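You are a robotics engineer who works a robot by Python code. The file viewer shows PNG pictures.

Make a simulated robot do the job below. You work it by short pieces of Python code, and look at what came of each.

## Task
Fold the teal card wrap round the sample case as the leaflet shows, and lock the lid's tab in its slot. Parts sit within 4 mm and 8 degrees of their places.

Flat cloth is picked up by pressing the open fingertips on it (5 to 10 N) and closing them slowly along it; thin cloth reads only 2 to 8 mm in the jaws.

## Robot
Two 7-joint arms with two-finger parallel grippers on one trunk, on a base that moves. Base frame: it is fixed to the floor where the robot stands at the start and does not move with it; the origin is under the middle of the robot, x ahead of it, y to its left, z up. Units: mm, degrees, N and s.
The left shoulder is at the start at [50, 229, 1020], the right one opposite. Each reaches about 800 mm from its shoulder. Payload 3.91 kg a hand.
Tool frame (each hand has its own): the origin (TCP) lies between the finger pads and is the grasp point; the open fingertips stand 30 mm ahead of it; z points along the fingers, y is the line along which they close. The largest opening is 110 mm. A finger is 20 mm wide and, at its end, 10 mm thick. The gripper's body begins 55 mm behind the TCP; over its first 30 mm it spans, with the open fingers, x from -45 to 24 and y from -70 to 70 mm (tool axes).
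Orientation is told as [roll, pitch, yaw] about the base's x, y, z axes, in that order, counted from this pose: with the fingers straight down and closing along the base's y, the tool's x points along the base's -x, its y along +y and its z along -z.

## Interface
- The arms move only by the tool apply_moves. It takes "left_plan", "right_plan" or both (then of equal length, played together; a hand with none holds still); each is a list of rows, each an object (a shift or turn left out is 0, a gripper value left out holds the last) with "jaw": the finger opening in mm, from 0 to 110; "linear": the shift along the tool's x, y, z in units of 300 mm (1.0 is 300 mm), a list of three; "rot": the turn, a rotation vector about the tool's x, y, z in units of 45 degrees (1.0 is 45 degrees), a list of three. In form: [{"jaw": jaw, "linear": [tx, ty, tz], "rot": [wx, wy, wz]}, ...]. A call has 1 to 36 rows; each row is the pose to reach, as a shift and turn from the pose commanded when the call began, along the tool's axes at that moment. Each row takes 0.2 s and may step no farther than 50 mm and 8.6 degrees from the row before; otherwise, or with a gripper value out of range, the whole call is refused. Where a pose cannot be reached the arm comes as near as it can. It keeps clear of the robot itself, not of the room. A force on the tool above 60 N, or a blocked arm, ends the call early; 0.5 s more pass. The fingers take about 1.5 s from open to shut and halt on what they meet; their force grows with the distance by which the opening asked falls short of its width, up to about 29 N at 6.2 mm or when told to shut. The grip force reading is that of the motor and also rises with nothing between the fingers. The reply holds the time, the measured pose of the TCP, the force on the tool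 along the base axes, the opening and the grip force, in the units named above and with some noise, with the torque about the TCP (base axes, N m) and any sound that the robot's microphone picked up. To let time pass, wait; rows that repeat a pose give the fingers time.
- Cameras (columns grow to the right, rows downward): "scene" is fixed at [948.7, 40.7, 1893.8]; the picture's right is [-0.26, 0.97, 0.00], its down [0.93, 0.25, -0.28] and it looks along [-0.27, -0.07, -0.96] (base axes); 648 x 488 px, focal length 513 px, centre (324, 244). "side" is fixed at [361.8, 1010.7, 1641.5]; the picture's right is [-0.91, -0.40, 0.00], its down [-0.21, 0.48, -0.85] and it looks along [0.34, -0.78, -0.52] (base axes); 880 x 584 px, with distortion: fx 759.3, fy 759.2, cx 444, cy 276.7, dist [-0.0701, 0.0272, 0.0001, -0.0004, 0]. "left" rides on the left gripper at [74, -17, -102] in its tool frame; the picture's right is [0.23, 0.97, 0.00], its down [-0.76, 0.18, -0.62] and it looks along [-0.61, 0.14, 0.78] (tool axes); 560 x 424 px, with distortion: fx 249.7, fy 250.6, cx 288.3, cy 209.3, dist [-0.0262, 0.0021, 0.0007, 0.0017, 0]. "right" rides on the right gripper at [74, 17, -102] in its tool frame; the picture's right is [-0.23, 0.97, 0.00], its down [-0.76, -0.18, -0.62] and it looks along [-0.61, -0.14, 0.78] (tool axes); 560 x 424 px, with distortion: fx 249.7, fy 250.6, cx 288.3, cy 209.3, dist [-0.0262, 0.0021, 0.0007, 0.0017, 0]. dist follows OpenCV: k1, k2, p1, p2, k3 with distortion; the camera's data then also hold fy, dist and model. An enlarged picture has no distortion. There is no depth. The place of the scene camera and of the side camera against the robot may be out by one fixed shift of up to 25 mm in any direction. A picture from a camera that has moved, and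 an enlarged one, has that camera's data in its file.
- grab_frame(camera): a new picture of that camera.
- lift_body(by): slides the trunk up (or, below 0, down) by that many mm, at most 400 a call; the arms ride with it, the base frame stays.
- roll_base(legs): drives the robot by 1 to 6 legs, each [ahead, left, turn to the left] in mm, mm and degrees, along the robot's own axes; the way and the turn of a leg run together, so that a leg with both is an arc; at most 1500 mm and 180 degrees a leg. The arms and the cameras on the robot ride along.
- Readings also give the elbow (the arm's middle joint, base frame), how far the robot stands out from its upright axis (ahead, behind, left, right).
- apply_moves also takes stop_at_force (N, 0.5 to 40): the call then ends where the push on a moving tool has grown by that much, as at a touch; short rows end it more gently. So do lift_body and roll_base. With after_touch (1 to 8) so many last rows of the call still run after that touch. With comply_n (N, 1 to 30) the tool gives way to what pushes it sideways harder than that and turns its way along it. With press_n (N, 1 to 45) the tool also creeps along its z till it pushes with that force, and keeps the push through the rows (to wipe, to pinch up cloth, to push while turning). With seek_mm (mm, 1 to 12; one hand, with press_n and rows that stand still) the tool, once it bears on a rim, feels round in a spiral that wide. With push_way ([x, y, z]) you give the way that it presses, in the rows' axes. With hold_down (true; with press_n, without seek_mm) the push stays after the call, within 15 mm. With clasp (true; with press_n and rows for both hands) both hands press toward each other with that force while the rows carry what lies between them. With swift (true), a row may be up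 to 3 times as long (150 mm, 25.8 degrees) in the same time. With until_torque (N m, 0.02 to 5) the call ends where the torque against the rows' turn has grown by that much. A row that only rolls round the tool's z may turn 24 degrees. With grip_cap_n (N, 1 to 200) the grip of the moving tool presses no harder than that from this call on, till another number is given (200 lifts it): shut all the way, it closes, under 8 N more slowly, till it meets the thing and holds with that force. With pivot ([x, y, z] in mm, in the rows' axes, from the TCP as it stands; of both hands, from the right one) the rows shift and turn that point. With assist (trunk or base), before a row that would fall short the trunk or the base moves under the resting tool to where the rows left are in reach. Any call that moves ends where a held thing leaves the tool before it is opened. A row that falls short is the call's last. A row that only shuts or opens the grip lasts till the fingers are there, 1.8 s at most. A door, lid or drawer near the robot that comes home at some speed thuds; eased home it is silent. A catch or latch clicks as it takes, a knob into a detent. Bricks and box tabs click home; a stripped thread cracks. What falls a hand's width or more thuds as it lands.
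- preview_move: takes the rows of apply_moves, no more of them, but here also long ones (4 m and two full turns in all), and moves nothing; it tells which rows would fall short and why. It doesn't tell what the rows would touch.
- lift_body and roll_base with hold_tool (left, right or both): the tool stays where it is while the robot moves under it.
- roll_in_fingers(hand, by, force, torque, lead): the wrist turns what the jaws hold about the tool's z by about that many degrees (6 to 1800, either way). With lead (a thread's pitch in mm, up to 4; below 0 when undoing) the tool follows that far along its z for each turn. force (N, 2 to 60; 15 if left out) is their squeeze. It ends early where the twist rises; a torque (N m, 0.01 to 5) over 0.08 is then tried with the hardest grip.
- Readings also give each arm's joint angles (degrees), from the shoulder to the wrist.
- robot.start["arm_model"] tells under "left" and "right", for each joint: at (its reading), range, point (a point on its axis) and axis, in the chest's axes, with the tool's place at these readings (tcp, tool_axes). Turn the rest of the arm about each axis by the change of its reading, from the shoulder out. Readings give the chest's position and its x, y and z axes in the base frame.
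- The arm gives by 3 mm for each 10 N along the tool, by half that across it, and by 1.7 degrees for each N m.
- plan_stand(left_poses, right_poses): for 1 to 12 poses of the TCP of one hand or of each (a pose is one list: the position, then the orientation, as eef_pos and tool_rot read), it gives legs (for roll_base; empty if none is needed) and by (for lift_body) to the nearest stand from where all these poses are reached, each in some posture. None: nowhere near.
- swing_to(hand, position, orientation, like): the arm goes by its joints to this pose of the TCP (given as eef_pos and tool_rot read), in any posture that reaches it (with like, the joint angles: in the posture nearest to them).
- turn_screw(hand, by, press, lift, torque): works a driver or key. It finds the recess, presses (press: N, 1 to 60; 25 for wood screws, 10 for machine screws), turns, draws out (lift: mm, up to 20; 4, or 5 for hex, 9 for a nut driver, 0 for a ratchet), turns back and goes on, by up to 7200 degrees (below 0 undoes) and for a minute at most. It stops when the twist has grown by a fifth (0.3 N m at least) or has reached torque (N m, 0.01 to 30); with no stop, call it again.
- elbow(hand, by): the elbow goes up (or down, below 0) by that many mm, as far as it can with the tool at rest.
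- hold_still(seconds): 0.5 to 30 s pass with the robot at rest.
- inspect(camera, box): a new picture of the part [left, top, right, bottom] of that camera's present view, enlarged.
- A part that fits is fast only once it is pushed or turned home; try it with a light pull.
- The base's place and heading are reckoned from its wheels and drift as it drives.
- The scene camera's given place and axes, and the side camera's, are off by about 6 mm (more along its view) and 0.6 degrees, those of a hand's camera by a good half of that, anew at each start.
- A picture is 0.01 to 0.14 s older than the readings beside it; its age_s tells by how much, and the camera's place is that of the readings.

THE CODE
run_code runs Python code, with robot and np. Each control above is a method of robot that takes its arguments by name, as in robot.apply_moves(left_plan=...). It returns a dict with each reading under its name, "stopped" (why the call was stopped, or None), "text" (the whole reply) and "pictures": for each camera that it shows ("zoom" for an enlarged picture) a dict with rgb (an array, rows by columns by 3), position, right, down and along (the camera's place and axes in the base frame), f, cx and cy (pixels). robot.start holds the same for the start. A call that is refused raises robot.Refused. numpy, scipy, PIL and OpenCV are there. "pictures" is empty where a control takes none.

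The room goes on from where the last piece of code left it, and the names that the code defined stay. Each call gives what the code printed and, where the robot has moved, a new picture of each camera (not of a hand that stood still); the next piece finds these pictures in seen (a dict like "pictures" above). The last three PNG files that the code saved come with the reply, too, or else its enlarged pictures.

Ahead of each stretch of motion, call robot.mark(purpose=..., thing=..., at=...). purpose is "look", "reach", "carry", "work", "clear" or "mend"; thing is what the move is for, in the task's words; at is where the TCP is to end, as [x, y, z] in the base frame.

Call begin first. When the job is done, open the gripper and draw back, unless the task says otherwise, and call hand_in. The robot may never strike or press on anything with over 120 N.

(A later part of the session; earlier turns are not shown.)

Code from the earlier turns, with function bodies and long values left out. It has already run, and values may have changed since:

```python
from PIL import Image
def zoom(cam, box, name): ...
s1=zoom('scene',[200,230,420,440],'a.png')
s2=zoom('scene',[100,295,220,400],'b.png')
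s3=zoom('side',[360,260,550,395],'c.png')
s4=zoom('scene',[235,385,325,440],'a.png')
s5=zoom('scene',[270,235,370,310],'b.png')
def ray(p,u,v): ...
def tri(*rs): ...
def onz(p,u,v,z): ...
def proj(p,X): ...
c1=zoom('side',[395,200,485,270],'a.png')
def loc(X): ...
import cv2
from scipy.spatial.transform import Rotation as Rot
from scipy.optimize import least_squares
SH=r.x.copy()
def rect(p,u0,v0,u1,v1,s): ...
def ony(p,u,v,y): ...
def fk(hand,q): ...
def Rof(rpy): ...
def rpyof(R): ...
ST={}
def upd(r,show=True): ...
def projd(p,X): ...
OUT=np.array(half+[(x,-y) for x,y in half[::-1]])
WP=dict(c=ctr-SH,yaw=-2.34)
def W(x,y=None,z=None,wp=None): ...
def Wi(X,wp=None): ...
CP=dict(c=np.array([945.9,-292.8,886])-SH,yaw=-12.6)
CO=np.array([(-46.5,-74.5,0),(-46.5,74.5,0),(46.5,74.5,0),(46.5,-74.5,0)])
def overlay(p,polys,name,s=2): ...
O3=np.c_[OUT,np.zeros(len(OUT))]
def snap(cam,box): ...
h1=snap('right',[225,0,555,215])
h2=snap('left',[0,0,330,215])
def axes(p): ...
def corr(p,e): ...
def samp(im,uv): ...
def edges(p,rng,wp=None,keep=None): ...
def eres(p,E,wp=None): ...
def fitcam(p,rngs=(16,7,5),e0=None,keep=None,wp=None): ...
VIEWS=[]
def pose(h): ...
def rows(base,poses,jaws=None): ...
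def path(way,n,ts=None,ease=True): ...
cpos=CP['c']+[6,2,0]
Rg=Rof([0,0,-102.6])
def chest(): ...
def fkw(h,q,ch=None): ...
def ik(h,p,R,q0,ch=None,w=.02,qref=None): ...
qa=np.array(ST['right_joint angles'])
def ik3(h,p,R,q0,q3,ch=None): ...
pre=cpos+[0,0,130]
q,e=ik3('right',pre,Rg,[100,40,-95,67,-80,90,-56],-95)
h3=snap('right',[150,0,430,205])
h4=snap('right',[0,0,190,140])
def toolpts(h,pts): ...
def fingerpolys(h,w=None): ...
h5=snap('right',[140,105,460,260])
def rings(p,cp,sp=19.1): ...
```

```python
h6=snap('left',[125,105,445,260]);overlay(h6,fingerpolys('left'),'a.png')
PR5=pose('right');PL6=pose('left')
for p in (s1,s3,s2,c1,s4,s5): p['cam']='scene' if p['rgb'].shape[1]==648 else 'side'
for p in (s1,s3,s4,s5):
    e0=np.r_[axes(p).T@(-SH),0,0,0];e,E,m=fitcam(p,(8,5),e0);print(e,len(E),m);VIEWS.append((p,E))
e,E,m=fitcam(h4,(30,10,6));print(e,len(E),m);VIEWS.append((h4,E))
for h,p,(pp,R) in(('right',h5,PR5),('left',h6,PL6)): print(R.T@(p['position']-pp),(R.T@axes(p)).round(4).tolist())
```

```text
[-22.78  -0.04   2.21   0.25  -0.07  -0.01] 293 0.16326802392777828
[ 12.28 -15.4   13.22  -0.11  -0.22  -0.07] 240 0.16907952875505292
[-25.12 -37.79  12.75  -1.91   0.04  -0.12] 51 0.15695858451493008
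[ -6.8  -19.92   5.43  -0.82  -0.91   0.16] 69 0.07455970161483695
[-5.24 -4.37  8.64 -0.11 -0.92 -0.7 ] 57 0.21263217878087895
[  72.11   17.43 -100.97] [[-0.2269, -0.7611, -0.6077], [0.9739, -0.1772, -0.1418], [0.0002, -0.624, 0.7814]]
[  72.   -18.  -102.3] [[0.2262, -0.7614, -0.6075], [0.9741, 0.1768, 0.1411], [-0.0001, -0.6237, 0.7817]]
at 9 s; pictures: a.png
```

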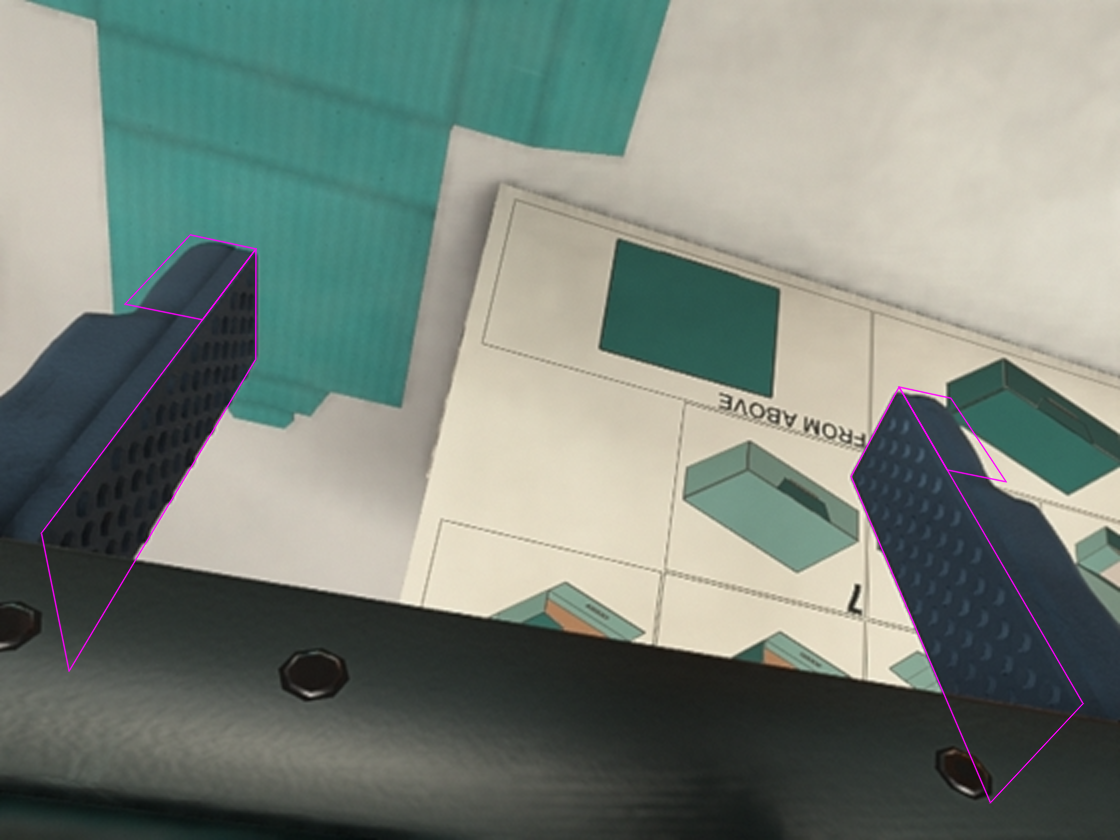

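```python
print(h2['position'],h6['position'],h3['position'],h5['position'],seen['right']['position'] if 'right' in seen else None)
RO=[(h1,rings(h1,CP)),(h2,rings(h2,CP)),(h3,rings(h3,CP)[::-1]),(s2,rings(s2,CP)),(c1,rings(c1,CP)[[0,1,2,3,-2,-1]])]
CM={'right':(np.array([73.6,17.15,-101.7]),np.array([[-0.2265,-0.7612,-0.6076],[0.974,-0.177,-0.1414],[0,-0.6238,0.7815]])),
    'left':(np.array([73.6,-17.15,-101.7]),np.array([[0.2265,-0.7612,-0.6076],[0.974,0.177,0.1414],[0,-0.6238,0.7815]]))}
def toolfromcam(h,p):
    t,A=CM[h];u,s,vt=np.linalg.svd(axes(p)@A.T);R=u@vt;return np.array(p['position'])-R@t,R
FO=[]
for h,p,uvs,w in(('right',h5,[(868,256),(866,369),(194,400),(241,488)],55),('left',h6,[(900,390),(852,477),(257,248),(257,358)],55)):
    pp,R=toolfromcam(h,p);FO.append((p,np.array([(10,w,30),(-10,w,30),(10,-w,30),(-10,-w,30)])@R.T+pp,np.array(uvs)/2))
CAMS=['right','left','scene','side']
def unpack(x):
    ce={c:x[6*i:6*i+6] for i,c in enumerate(CAMS)}
    return ce,dict(c=x[24:27],yaw=x[27]),x[28],dict(c=x[29:32],yaw=x[32]),x[33]
def res(x,det=False):
    ce,wp,sc_,cp,sp=unpack(x);o=[]
    for p,E in VIEWS:
        E2=E.copy();E2[:,:2]*=sc_;o.append(eres(corr(p,ce[p['cam']]),E2,wp)/.4*np.sqrt(12/len(E)))
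    RX=W(np.array([(0,(2.5-i)*sp,0) for i in range(6)]),wp=cp)
    for p,uv in RO: o.append((projd(corr(p,ce[p['cam']]),RX)-uv).ravel()/.7)
    for p,X,uv in FO: o.append((projd(corr(p,ce[p['cam']]),X)-uv).ravel()/.8)
    for c in('right','left'): o+= [ce[c][:3]/3,ce[c][3:]/.35]
    for c in('scene','side'): o+= [ce[c][:3]/30,ce[c][3:]/.6]
    if det: print([round(float(np.sqrt(np.mean(a**2))),2) for a in o])
    return np.concatenate(o)
x0=np.r_[np.zeros(12),axes(s1).T@-SH,0,0,0,axes(s3).T@-SH,0,0,0,WP['c'],WP['yaw'],1,CP['c'],CP['yaw'],19.1]
r=least_squares(res,x0);res(r.x,True);XB=r.x
CE,wp,sc_,cp,sp=unpack(r.x);print(CE,wp,sc_,cp,sp)
print(np.sqrt(np.diag(np.linalg.inv(r.jac.T@r.jac)))[24:])
hc=corr(h3,CE['right'])
for uv in [(266,190),(460,755),(500,775),(770,725),(793,690),(733,70),(690,36),(290,154)]:
    print(Wi(onz(hc,uv[0]/2,uv[1]/2,cp['c'][2]-2),cp))
```

```text
[ 720.3   48.6 1294.3] [ 722.3   48.1 1294.5] [ 987.4 -248.  1118. ] [ 987.4 -248.  1118. ] [ 987.4 -248.  1118. ]
[0.23, 0.26, 0.14, 0.17, 0.53, 0.42, 0.47, 0.31, 0.3, 0.31, 0.33, 0.18, 1.23, 0.73, 1.34, 1.0, 0.57, 1.07, 0.51, 0.12, 0.29, 0.12]
{'right': array([ 0.41, -0.41,  6.95,  0.44, -0.4 , -0.1 ]), 'left': array([-0.48,  2.77,  0.91,  0.57, -0.3 , -0.06]), 'scene': array([-26.02,   1.81,  -4.51,   0.1 ,   0.01,   0.07]), 'side': array([  4.89, -13.05,   5.35,  -0.09,  -0.09,  -0.01])} {'c': array([782.17, -66.95, 848.79]), 'yaw': np.float64(-2.4505887907527235)} 1.0096514486166404 {'c': array([ 951.14, -319.69,  882.94]), 'yaw': np.float64(-12.829617564106286)} 19.195365438920305
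[0.41 0.34 0.5  0.08 0.   0.16 0.17 0.57 0.14 0.05]
[-41.88  71.19  -2.  ]
[-42.68 -64.64  -2.  ]
[-33.48 -73.74  -2.  ]
[ 43.33 -74.58  -2.  ]
[ 50.39 -65.05  -2.  ]
[50.31 68.54 -2.  ]
[43.24 75.2  -2.  ]
[-34.96  75.53  -2.  ]
at 9 s; pictures: none, as the robot has not moved
```

```python
WP.update(c=wp['c'].copy(),yaw=float(wp['yaw']))
gp=np.array([955.1,-320.1,887.]);Rg=Rof([0,0,-102.8])
b=pose('right')
ps=path([b,(gp+[0,0,55],Rg),(gp,Rg)],7)
pl=rows(b,ps+[ps[-1]],[None]*7+[80])
r=upd(robot.apply_moves(right_plan=pl))
print(r['pictures'].keys())
```

```text
t 11.3 stopped: None
  left [794.3, 66.1, 1192.2] [0.0, 0.0, 0.0] F [-0.5, -0.1, -0.1] M [0.0, 0.01, -0.01] jaw 110.3 0.0
  right [954.0, -320.5, 886.7] [0.0, 0.0, -102.8] F [0.3, -0.4, 1.0] M [0.02, -0.06, 0.01] jaw 93.8 29.5
   {"right joints allow a turn about the tool's z of": [220.0, -110.0]}
dict_keys([])
at 11 s; pictures: scene, right, side
```

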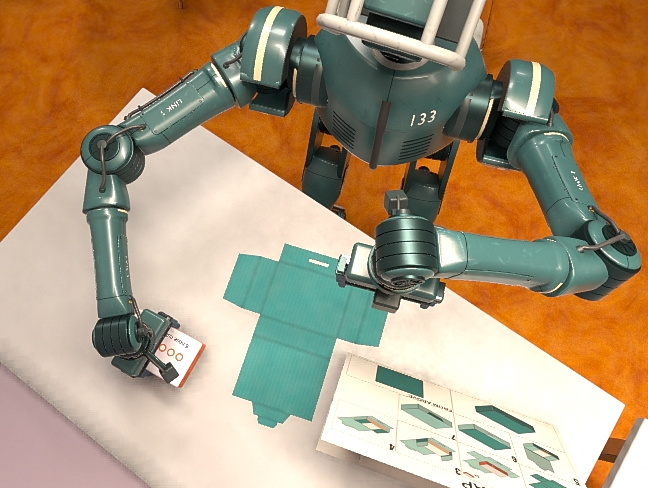

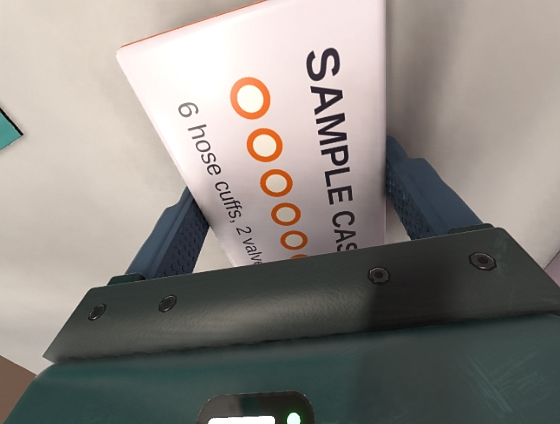

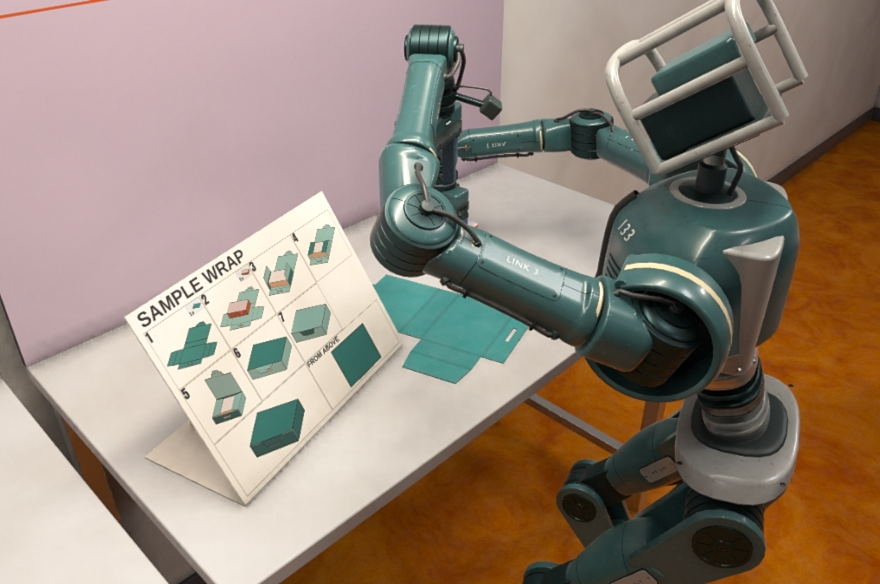

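```python
h7=snap('right',[100,0,420,250])
CMD={'right':(gp.copy(),Rg),'left':(np.array([794.3,65.2,1192.3]),Rof([0,0,0]))}
YW=WP['yaw']
RR=Rof([0,0,YW-90]);RL=Rof([0,0,YW+90])
n=14
tgt=W(7.5,0,0);tgt[2]=887+1.6
pr=path([CMD['right'],(gp+[-8,10,35],Rg),(tgt+[25,-40,48],RR),(tgt+[0,0,22],RR)],n)
pl=path([CMD['left'],(W(0,200,115),RL)],n)
a=rows(CMD['left'],pl,np.linspace(100,40,n));b=rows(CMD['right'],pr)
t=robot.preview_move(left_plan=a,right_plan=b)['text'];print(t)
if 'short' not in t:
    robot.mark(purpose='carry',thing='sample case',at=tgt.tolist())
    r=upd(robot.apply_moves(left_plan=a,right_plan=b));CMD={'left':pl[-1],'right':pr[-1]}
    print(CMD['left'][0],CMD['right'][0],r['left_joint angles'],r['right_joint angles'],r['chest position'])
```

```text
every row is in reach
t 14.7 stopped: None
  left [791.2, 132.2, 964.7] [0.3, -0.2, 87.7] F [0.4, -0.6, 0.4] M [0.0, 0.0, 0.0] jaw 39.6 0.0
  right [787.6, -68.9, 910.1] [-0.1, -0.2, -92.4] F [0.1, -0.5, -3.2] M [-0.01, 0.02, 0.04] jaw 93.8 29.3
   {"left joints allow a turn about the tool's z of": [150.0, -210.0], "right joints allow a turn about the tool's z of": [180.0, -160.0]}
[790.72 132.87 963.79] [789.67 -67.27 910.6 ] [109.1, 38.1, -106.1, 112.1, -77.3, 80.9, -21.5] [91.5, 28.6, -95.4, 108.5, -90.2, 85.2, -7.7] [384.6, 0.3, 1119.3]
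at 15 s; pictures: scene, right, left, side, 047_zoom.png
```

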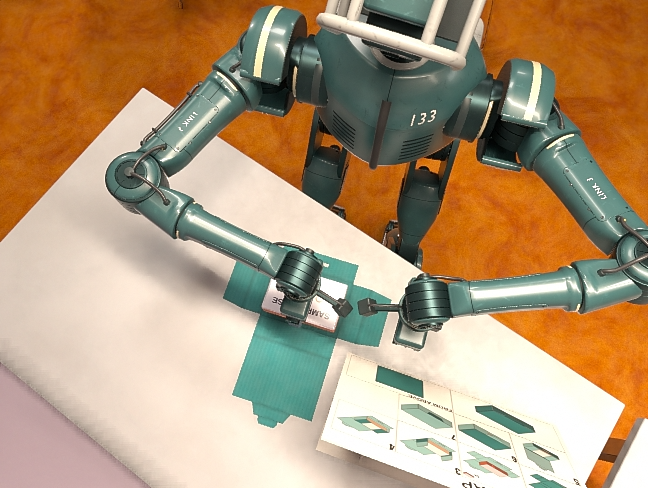

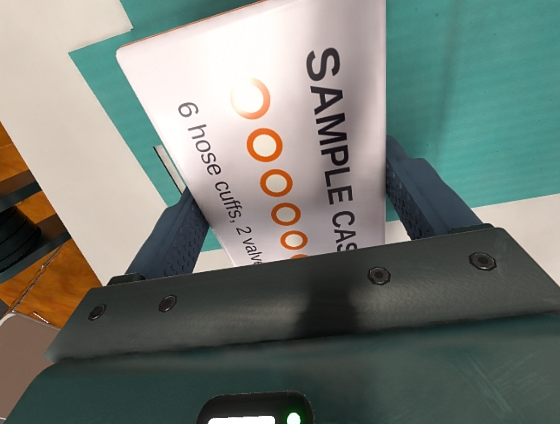

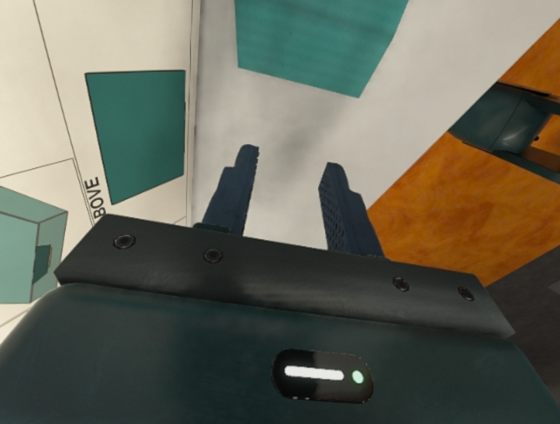

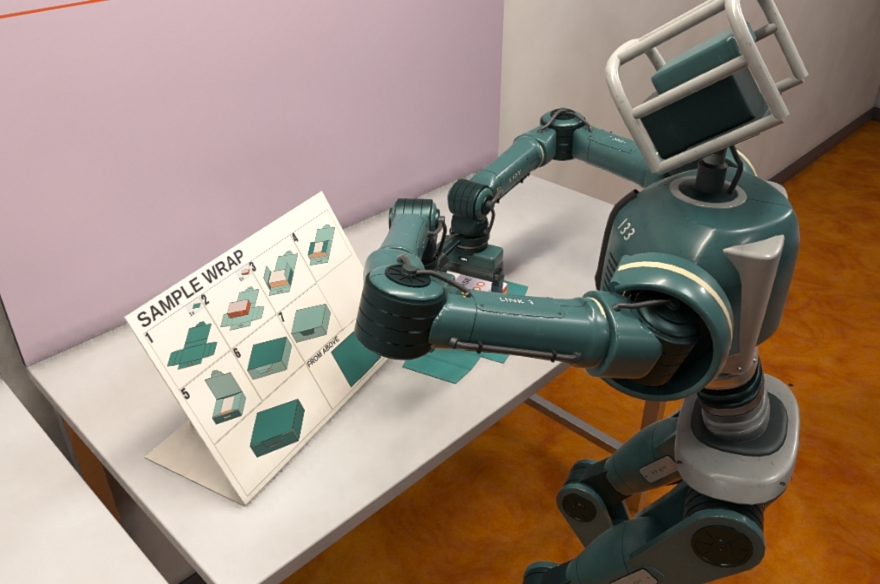

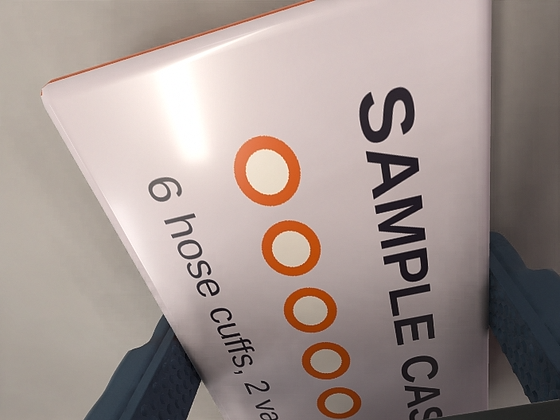

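```python
def full(cam):
    p=dict(robot.grab_frame(camera=cam)['pictures'][cam]);p['cam']=cam;return p
h8=full('right');h9=snap('left',[200,0,440,180]);s7=snap('scene',[250,250,365,345]);s8=snap('side',[425,255,530,320])
OUT0=OUT.copy()
for p,g in((h8,(10,5,4)),(h9,(20,8,6))):
    e,E,m=fitcam(p,g,CE[p['cam']]);print(e,len(E),m);VIEWS.append((p,E))
# with per-view pose noise
groups={id(h1):0,id(h2):1,id(h3):2,id(h4):2,id(h8):3,id(h9):4,id(h7):5}
r7=rings(h7,CP);r7=r7[np.argsort(r7[:,1])];r7=r7[r7[:,1]>120][:4];print(r7)
def res2(x,det=False):
    ce,wp,sc_,cp,sp=unpack(x);nz=x[34:].reshape(-1,6);o=[]
    def C(p): return corr(p,ce[p['cam']]+(nz[groups[id(p)]] if id(p) in groups else 0))
    for p,E in VIEWS:
        E2=E.copy();E2[:,:2]*=sc_;o.append(eres(C(p),E2,wp)/.4*np.sqrt(12/len(E)))
    RX=W(np.array([(0,(2.5-i)*sp,0) for i in range(6)]),wp=cp)
    for p,uv in RO: o.append((projd(C(p),RX)-uv).ravel()/.7)
    o.append((projd(C(h7),RX[:4])-r7).ravel()/2)
    for p,X,uv in FO: o.append((projd(C(p),X)-uv).ravel()/.8)
    for c in('right','left'): o+= [ce[c][:3]/3,ce[c][3:]/.35]
    for c in('scene','side'): o+= [ce[c][:3]/30,ce[c][3:]/.6]
    o+=[nz[:,:3].ravel()/.8,nz[:,3:].ravel()/.08]
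    if det: print([round(float(np.sqrt(np.mean(a**2))),2) for a in o]);print(nz)
    return np.concatenate(o)
r=least_squares(res2,np.r_[XB,np.zeros(36)]);res2(r.x,True);X2=r.x
CE,wp,sc_,cp,sp=unpack(r.x);print(CE,wp,sc_,cp,sp);print(np.sqrt(np.diag(np.linalg.inv(r.jac.T@r.jac)))[24:34])
nz=r.x[34:].reshape(-1,6)
hc=corr(h8,CE['right']+nz[3]);hg=corr(h7,CE['right']+nz[5])
ztop=cp['c'][2]+hc['position'][2]-hg['position'][2];print('ztop',ztop)
r8=rings(h8,CP);print(r8)
def undist(p,uv):
    K=np.array([[p['f'],0,p['cx']],[0,p.get('fy',p['f']),p['cy']],[0,0,1]])
    return cv2.undistortPoints(np.array(uv,float).reshape(-1,1,2),K,np.array(p.get('dist',np.zeros(5))),P=K).reshape(-1,2)
for uv in undist(h8,r8): print(Wi(onz(hc,*uv,ztop),wp))
overlay(corr(s7,CE['scene']),[W(O3*[sc_,sc_,1],wp=wp),W(CO+[7.5,0,ztop-wp['c'][2]],wp=wp)],'a.png')
overlay(corr(s8,CE['side']),[W(O3*[sc_,sc_,1],wp=wp),W(CO+[7.5,0,ztop-wp['c'][2]],wp=wp)],'b.png',1)
```

```text
[-1.96 -2.48  8.46  0.03  0.03 -0.19] 60 0.06892505527918241
[-11.61   1.18   5.41   1.21   2.45   1.5 ] 49 0.08369992041778579
[[267.21 171.95]
 [291.3  249.03]
 [310.36 310.76]
 [326.05 361.19]]
[0.16, 0.19, 0.14, 0.18, 0.53, 0.42, 0.42, 0.2, 0.49, 0.21, 0.16, 0.25, 0.29, 0.17, 0.14, 1.04, 0.66, 1.39, 0.87, 0.48, 0.62, 0.51, 0.09, 0.29, 0.14, 0.55, 0.31]
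[[ 0.63 -0.22 -0.51 -0.    0.02 -0.01]
 [-0.72 -0.56 -0.53  0.01 -0.03  0.02]
 [ 0.84 -0.45 -0.48  0.04 -0.03  0.05]
 [-0.1  -0.32  0.17  0.02  0.02 -0.03]
 [ 0.21 -0.26 -0.43  0.04  0.    0.03]
 [-0.09 -0.39  0.04  0.01 -0.    0.  ]]
{'right': array([ 0.43, -0.88,  7.14,  0.26, -0.43, -0.16]), 'left': array([-0.88,  2.19,  0.74,  0.33, -0.16, -0.08]), 'scene': array([-25.93,   2.07,  -4.42,   0.08,  -0.01,   0.04]), 'side': array([  4.88, -13.07,   5.99,  -0.08,  -0.11,  -0.02])} {'c': array([782.86, -66.96, 848.87]), 'yaw': np.float64(-2.4148889128318305)} 1.0093631229070001 {'c': array([ 951.9 , -319.55,  883.02]), 'yaw': np.float64(-12.809317637779428)} 19.184492709881393
[0.44 0.41 0.68 0.08 0.   0.49 0.57 0.67 0.13 0.05]
ztop 905.2720083255604
[[ 36.26 313.83]
 [294.03 240.47]
 [285.87 214.5 ]
 [276.28 183.5 ]
 [264.72 145.47]]
[-219.62  -66.24   56.4 ]
[  1.66 -30.13  56.4 ]
[  1.62 -10.82  56.4 ]
[ 1.65  8.43 56.4 ]
[ 1.76 27.82 56.4 ]
at 15 s; pictures: a.png, b.png
```

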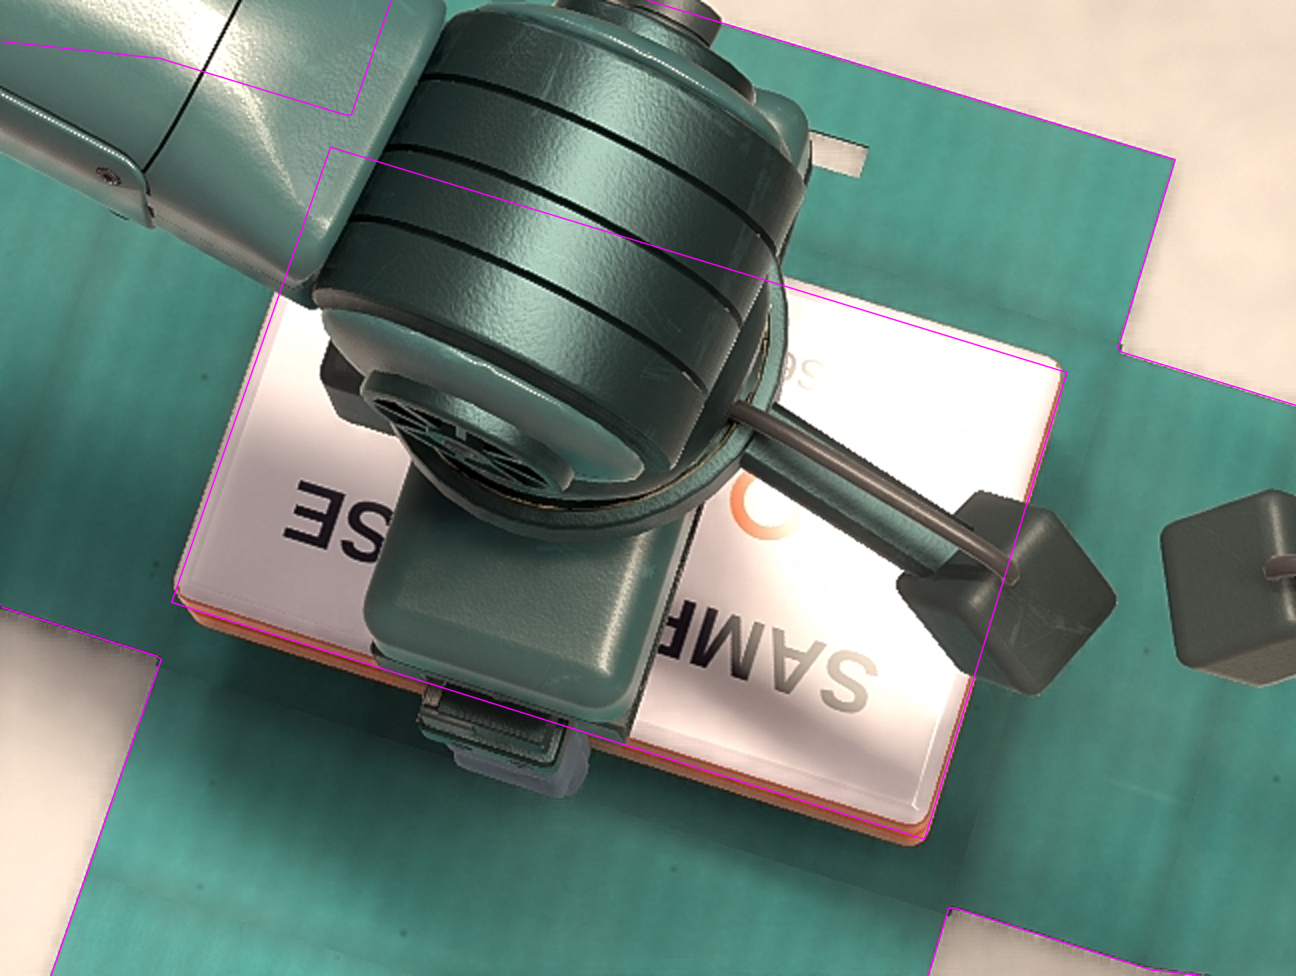

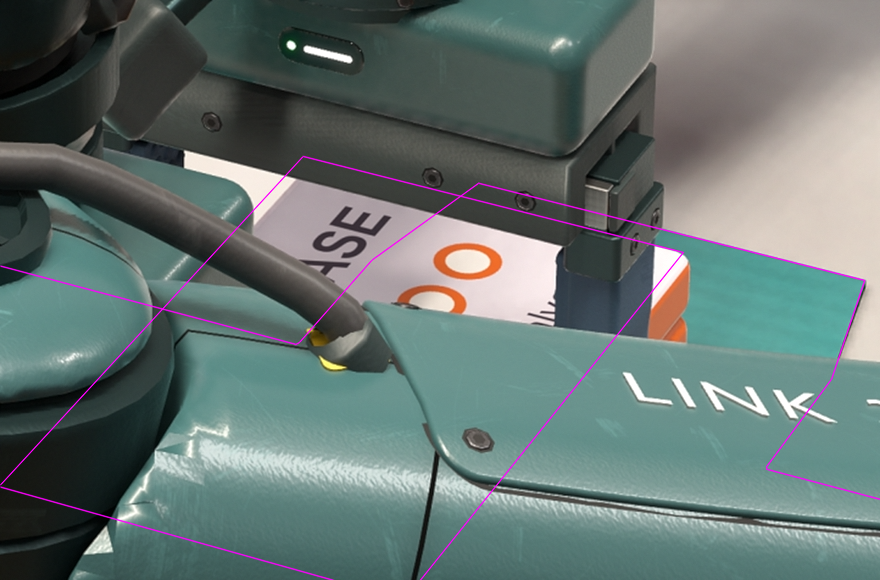

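```python
WP.update(c=wp['c'].copy(),yaw=float(wp['yaw']));SC=1.0094;OUT=OUT0*SC;O3=np.c_[OUT,np.zeros(len(OUT))];YW=WP['yaw']
def D(x,y,z): return Rot.from_euler('z',WP['yaw'],degrees=True).apply([x,y,z])
def go(L=None,R=None,jl=None,jr=None,show=True,**kw):
    a={}
    if L is not None: a['left_plan']=rows(CMD['left'],L,jl)
    if R is not None: a['right_plan']=rows(CMD['right'],R,jr)
    r=upd(robot.apply_moves(**a,**kw),False)
    for h,pp in(('left',L),('right',R)):
        if pp is None: continue
        CMD[h]=pp[-1] if r['stopped'] is None else (pose(h)[0],min(pp,key=lambda q:np.linalg.norm(q[0]-pose(h)[0])+100*np.linalg.norm(q[1]-pose(h)[1]))[1])
    if show:
        print('t',r['time_s'],'stopped:',r['stopped'],{k:r[k] for k in r if k not in robot.start and 'joints allow' not in k})
        for h in('left','right'):
            p,R_=pose(h)
            print(' ',h,'tip',Wi(p+30*R_[:,2]),'cmd',Wi(CMD[h][0]+30*CMD[h][1][:,2]),r[h+'_tool_rot'],'F',r[h+'_wrist_force'],'M',r[h+'_moment'],'jaw',r[h+'_grip_width'],r[h+'_finger_force'])
    return r
p0=CMD['right'][0];p1=p0+D(2,.9,0)
r=go(R=[(p1-[0,0,z],RR) for z in(5,10,15,18,20,21.5,22.5)],stop_at_force=6)
print(r['text'])
```

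```text
t 16.3 stopped: None {}
  left tip [ -0.32 199.33  86.13] cmd [ -0.56 199.98  84.92] [0.3, 0.0, 87.7] F [0.0, 1.2, 0.7] M [-0.01, -0.01, 0.01] jaw 39.6 0.1
  right tip [ 8.   -0.11  8.83] cmd [8.81 0.87 9.23] [0.1, 0.0, -92.5] F [-0.4, 0.1, -0.1] M [0.08, 0.0, -0.03] jaw 93.8 29.1
time_s: 16.3
left_eef_pos: [791.1, 132.2, 965.0]
left_tool_rot: [0.3, 0.0, 87.7]
left_wrist_force: [0.0, 1.2, 0.7]
left_moment: [-0.01, -0.01, 0.01]
left_grip_width: 39.6
left_finger_force: 0.1
left_joint angles: [109.1, 38.1, -106.1, 112.1, -77.3, 81.0, -21.6]
left_elbow: [678.3, 405.9, 1197.6]
right_eef_pos: [790.8, -67.4, 887.7]
right_tool_rot: [0.1, 0.0, -92.5]
right_wrist_force: [-0.4, 0.1, -0.1]
right_moment: [0.08, 0.0, -0.03]
right_grip_width: 93.8
right_finger_force: 29.1
right_joint angles: [89.3, 28.2, -96.8, 107.5, -92.7, 83.3, -8.0]
right_elbow: [712.8, -358.0, 1112.1]
right joints allow a turn about the tool's z of: [180.0, -160.0]
trunk travel left (down, up): [-339.0, 164.0]
robot x, y, heading: [383.8, -0.3, -0.2]
stands out: [469.0, 295.0, 470.0, 416.0]
chest position: [384.4, 0.3, 1119.3]
chest axes: [[1.0, 0.001, 0.0], [-0.001, 1.0, 0.0], [0.0, 0.0, 1.0]]
at 16 s; pictures: scene, right, side
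```

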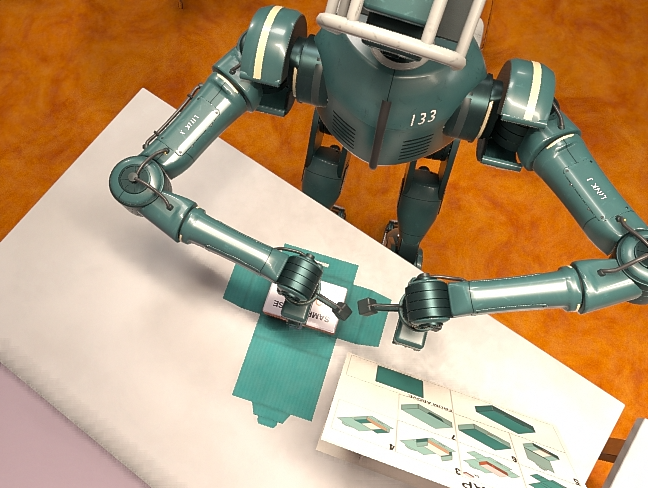

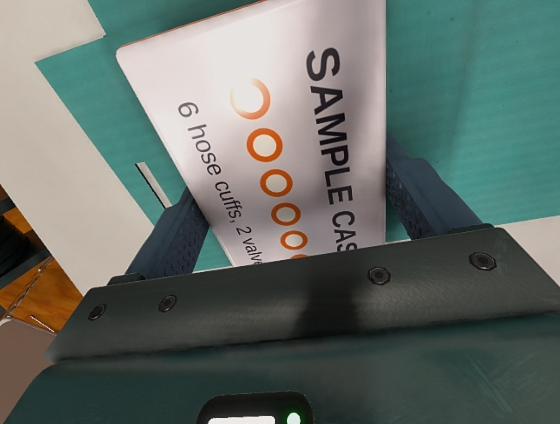

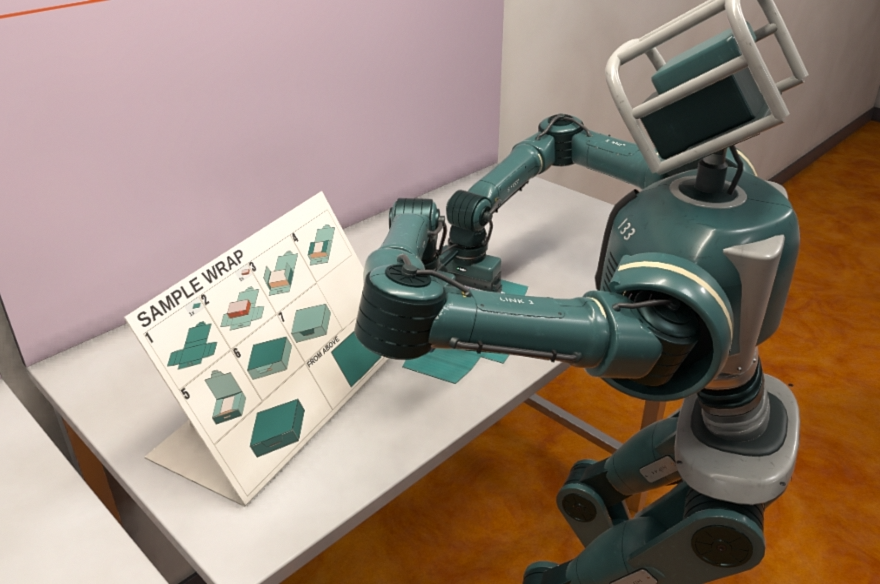

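```python
def Rl(ax,a):
    Rz=Rot.from_euler('z',WP['yaw'],degrees=True);return (Rz*Rot.from_euler(ax,a,degrees=True)*Rz.inv()).as_matrix()
OFF={'left':np.zeros(3),'right':np.zeros(3)}
def side(s,y,z,tau,x=0):
    R=Rl('x',-s*tau)@Rof([0,0,WP['yaw']+90*s])
    return W(np.array([x,s*y,z])+OFF['left' if s>0 else 'right'])-R@[10,0,30],R
robot.mark(purpose='clear',thing='sample case',at=CMD['right'][0].tolist())
go(R=[CMD['right']],jr=[108],show=False)
n=11
tr=side(-1,172,4,-1.5);tl=side(1,172,4,-1.5)
pr=path([CMD['right'],(W(8,-60,62),RR),(W(3,-150,60),RR),tr],n)
pl=path([CMD['left'],tl],n)
jr=[108 if Wi(p[0])[1]>-95 else None for p in pr];k=jr.index(None);jr[k:]=np.linspace(85,36,n-k)
robot.mark(purpose='reach',thing="wrap's side flaps",at=tr[0].tolist())
r=go(pl,pr,[36]*n,jr)
a=snap('right',[190,60,400,215]);b=snap('left',[190,60,400,215]);c=snap('scene',[250,250,365,345])
overlay(corr(a,CE['right']),[W(O3[20:28])]+fingerpolys('right'),'a.png')
overlay(corr(b,CE['left']),[W(O3[2:8])]+fingerpolys('left'),'b.png')
overlay(corr(c,CE['scene']),[W(O3),W(CO+[7.8,0,34.5])],'c.png')
```

```text
t 19.5 stopped: None {}
  left tip [  1.2  182.11   4.64] cmd [ -0.   182.     4.26] [0.2, -1.4, 87.4] F [0.5, -0.6, 0.7] M [0.0, -0.03, 0.03] jaw 35.6 0.1
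  right tip [  -1.42 -183.44    5.04] cmd [   0.   -182.      4.26] [-0.3, -1.3, -92.3] F [-0.2, 0.3, 0.2] M [-0.01, -0.04, 0.0] jaw 36.6 0.0
at 19 s; pictures: scene, right, left, side, a.png, b.png, c.png
```

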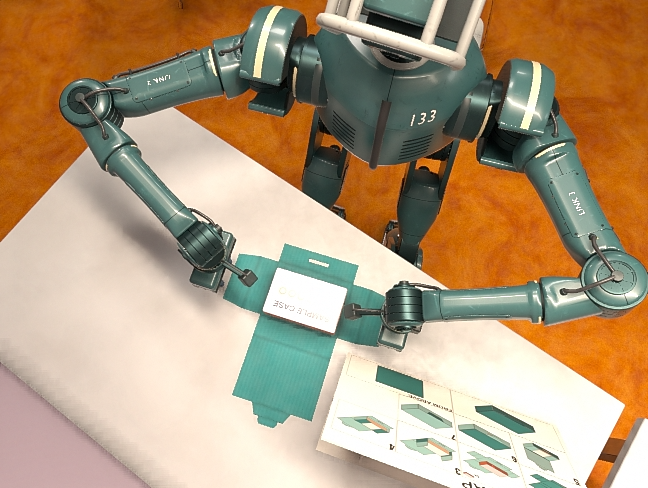

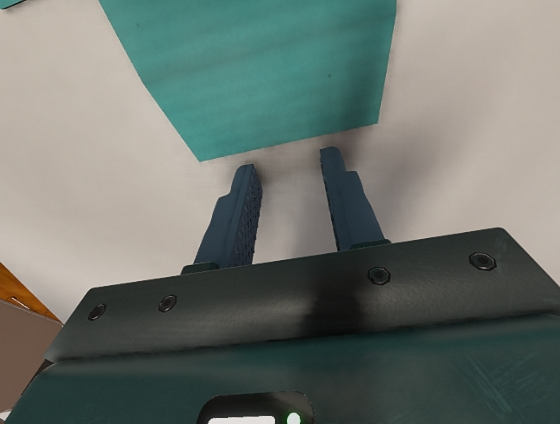

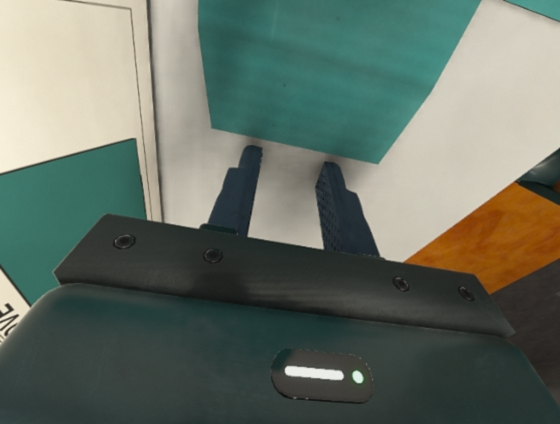

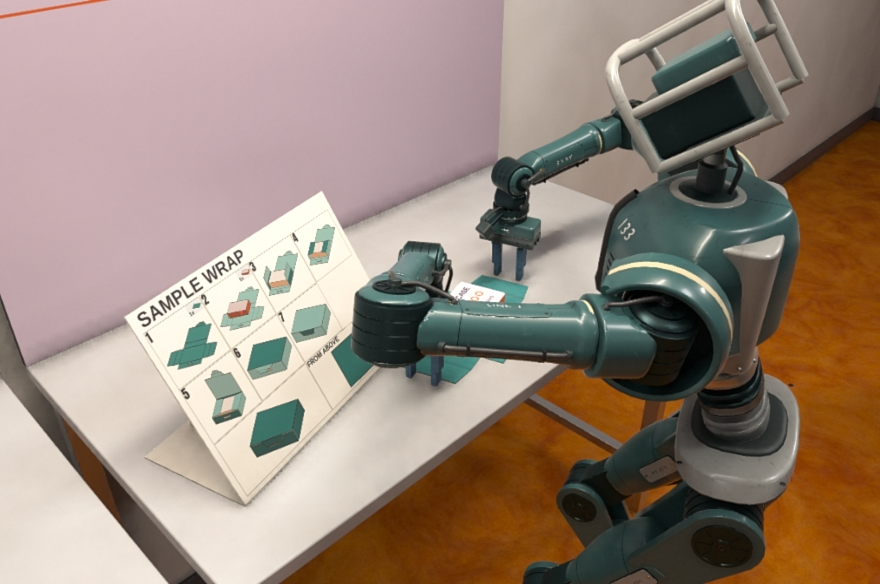

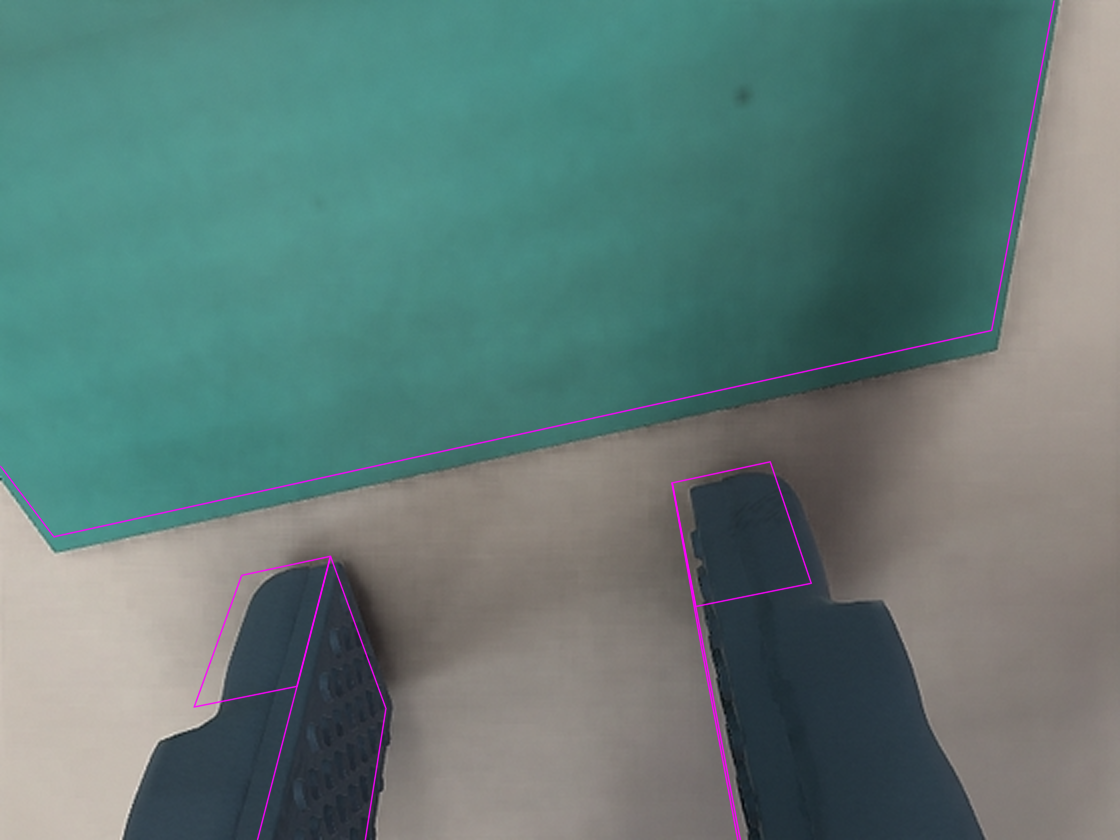

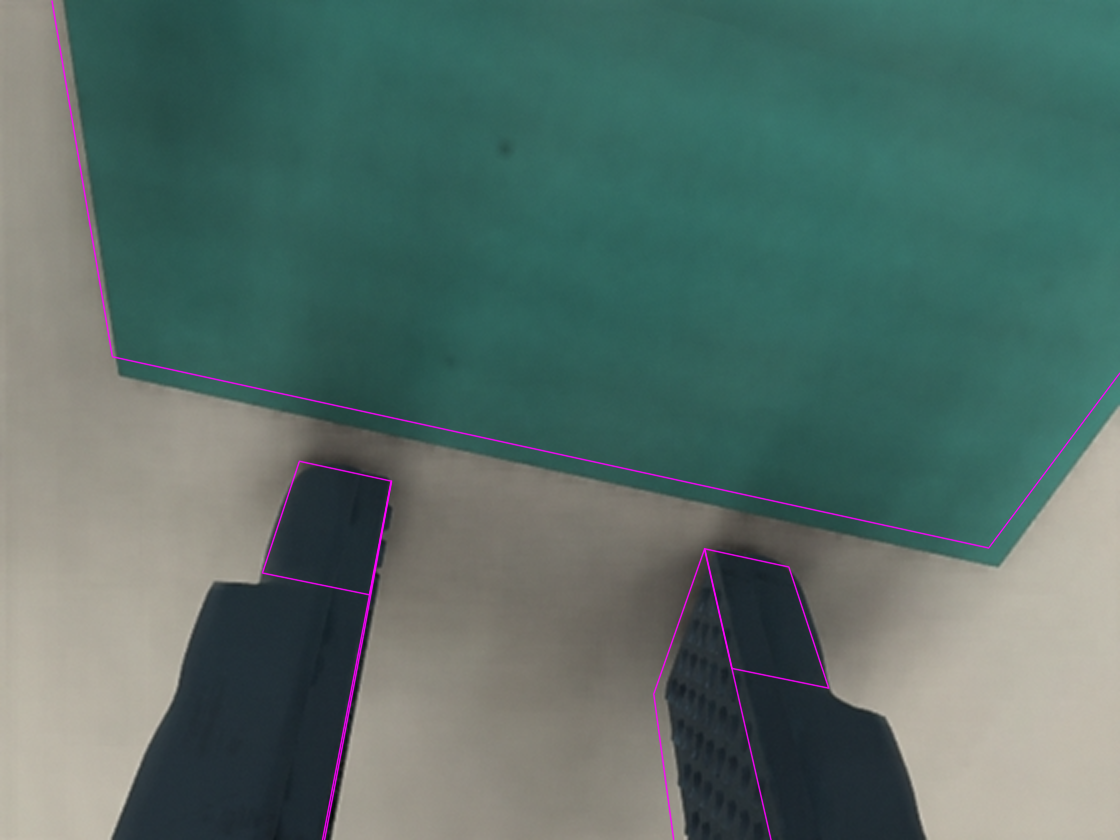

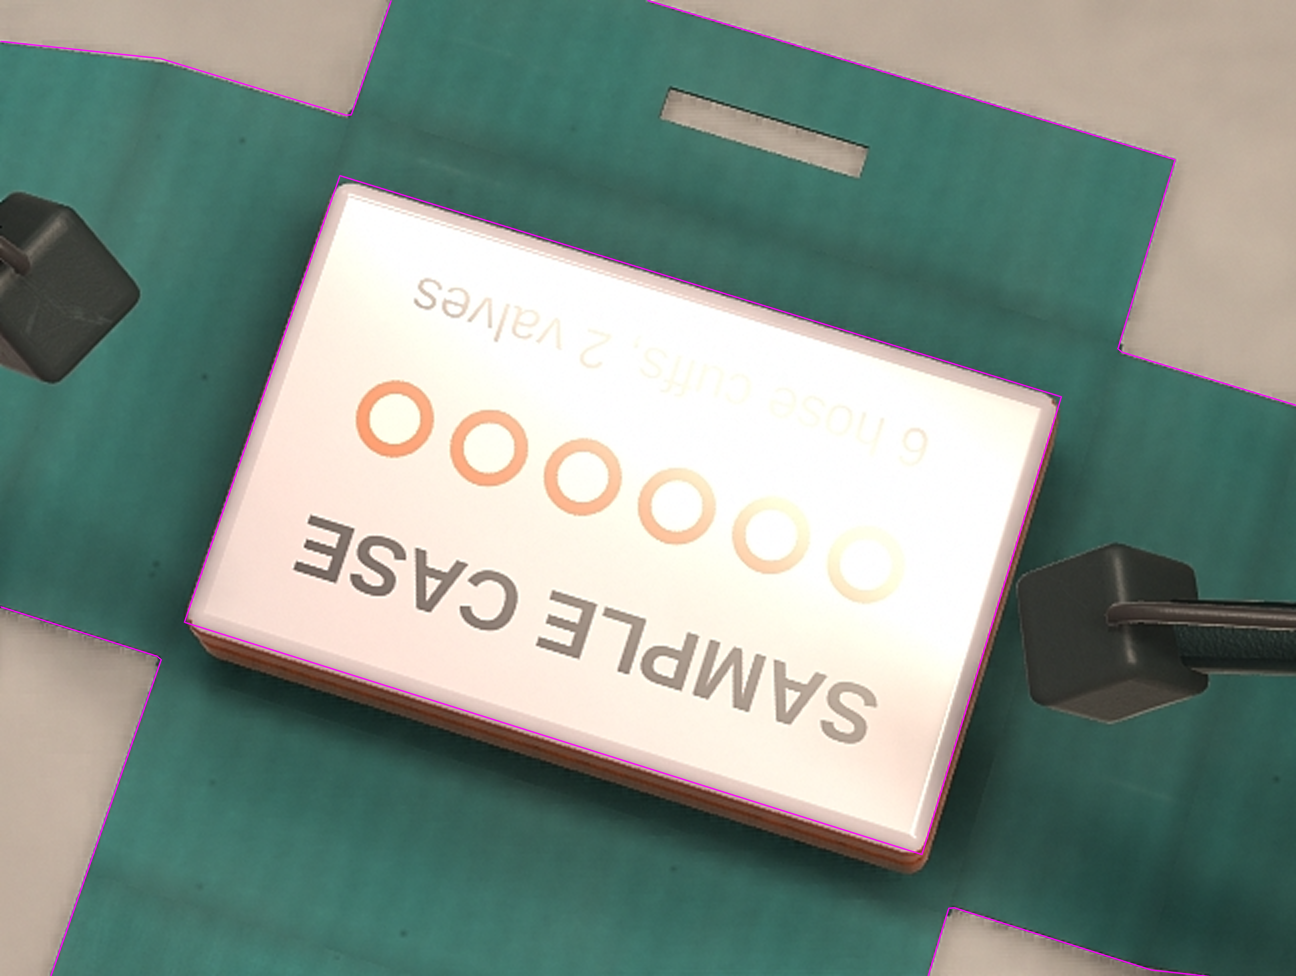

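```python
zs=[3,2.2,1.6,1.1,.6,.1,-.4,-.9,-1.4,-1.9,-2.4]
r=go([side(1,171,z,-1.5) for z in zs],[side(-1,171,z,-1.5) for z in zs],stop_at_force=2.5)
print(r['text'][:300])
```

```text
t 21.4 stopped: stopped in row 7 (right hand): the force on the tool changed by as much as was asked; the commanded pose now lies on the row's line, as far along as the tool got {'stopped in row 7 (right hand)': "the force on the tool changed by as much as was asked; the commanded pose now lies on the row's line, as far along as the tool got"}
  left tip [  1.04 181.1    1.54] cmd [  1.14 181.15   1.54] [0.2, -1.4, 87.4] F [-0.1, -0.5, -0.2] M [0.0, -0.02, 0.02] jaw 35.6 0.1
  right tip [  -1.7  -181.55    2.24] cmd [  -1.54 -181.65    2.24] [-0.3, -1.3, -92.3] F [-0.3, 0.2, -0.1] M [0.0, 0.0, 0.02] jaw 36.6 0.1
time_s: 21.4
left_eef_pos: [791.6, 113.2, 880.4]
left_tool_rot: [0.2, -1.4, 87.4]
left_wrist_force: [-0.1, -0.5, -0.2]
left_moment: [0.0, -0.02, 0.02]
left_grip_width: 35.6
left_finger_force: 0.1
left_joint angles: [99.9, 32.6, -111.0, 110.4, -87.6, 73.8, -16.6]
left_elbow: [703.6, 378.8, 1159.5]
ri
at 21 s; pictures: scene, right, side
```

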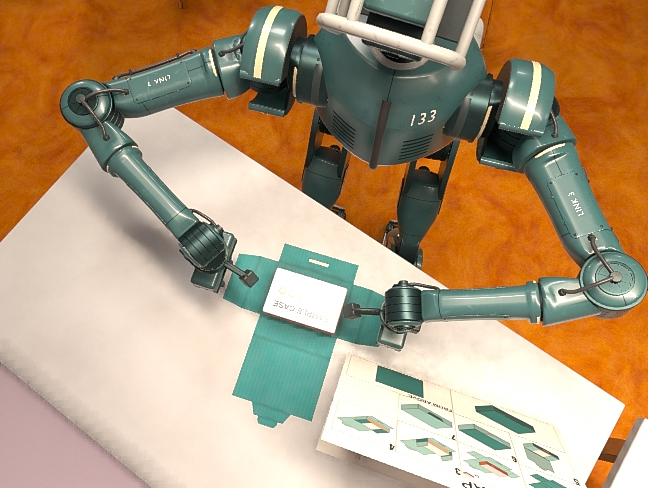

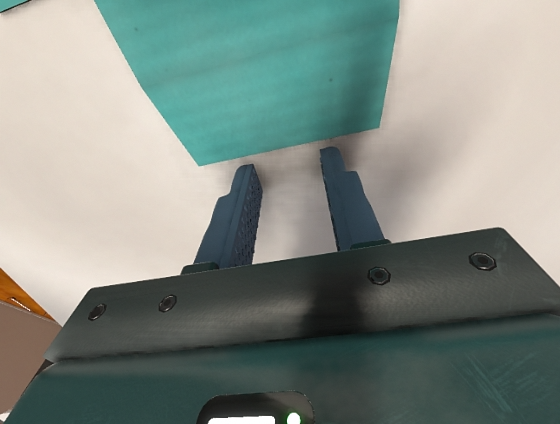

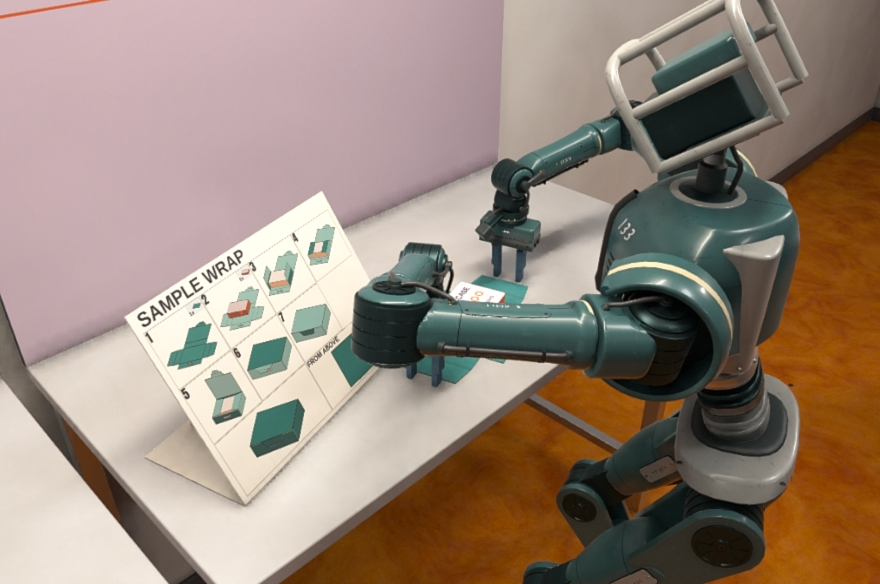

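```python
def rel(h,ds): return [(CMD[h][0]+D(*d),CMD[h][1]) for d in ds]
def both(ds,**kw): return go(rel('left',[(0,-a,b) for a,b in ds]),rel('right',[(0,a,b) for a,b in ds]),**kw)
r=both([(1.5,-.2),(3,-.6)])
def tips():
    a=snap('right',[220,110,360,200]);b=snap('left',[220,110,360,200])
    Image.fromarray(np.hstack([b['rgb'],a['rgb']])).save('a.png');return a,b
tips()
```

```text
t 22.3 stopped: None {}
  left tip [  0.43 178.97   0.84] cmd [  1.14 178.15   0.94] [0.0, -1.4, 87.7] F [-0.6, 1.8, 2.8] M [0.01, -0.02, 0.03] jaw 35.4 0.1
  right tip [  -1.04 -179.27    1.84] cmd [  -1.54 -178.65    1.64] [-0.2, -1.4, -92.3] F [0.1, -2.3, 2.1] M [-0.01, -0.05, -0.06] jaw 36.6 0.0
at 22 s; pictures: scene, side, a.png
```

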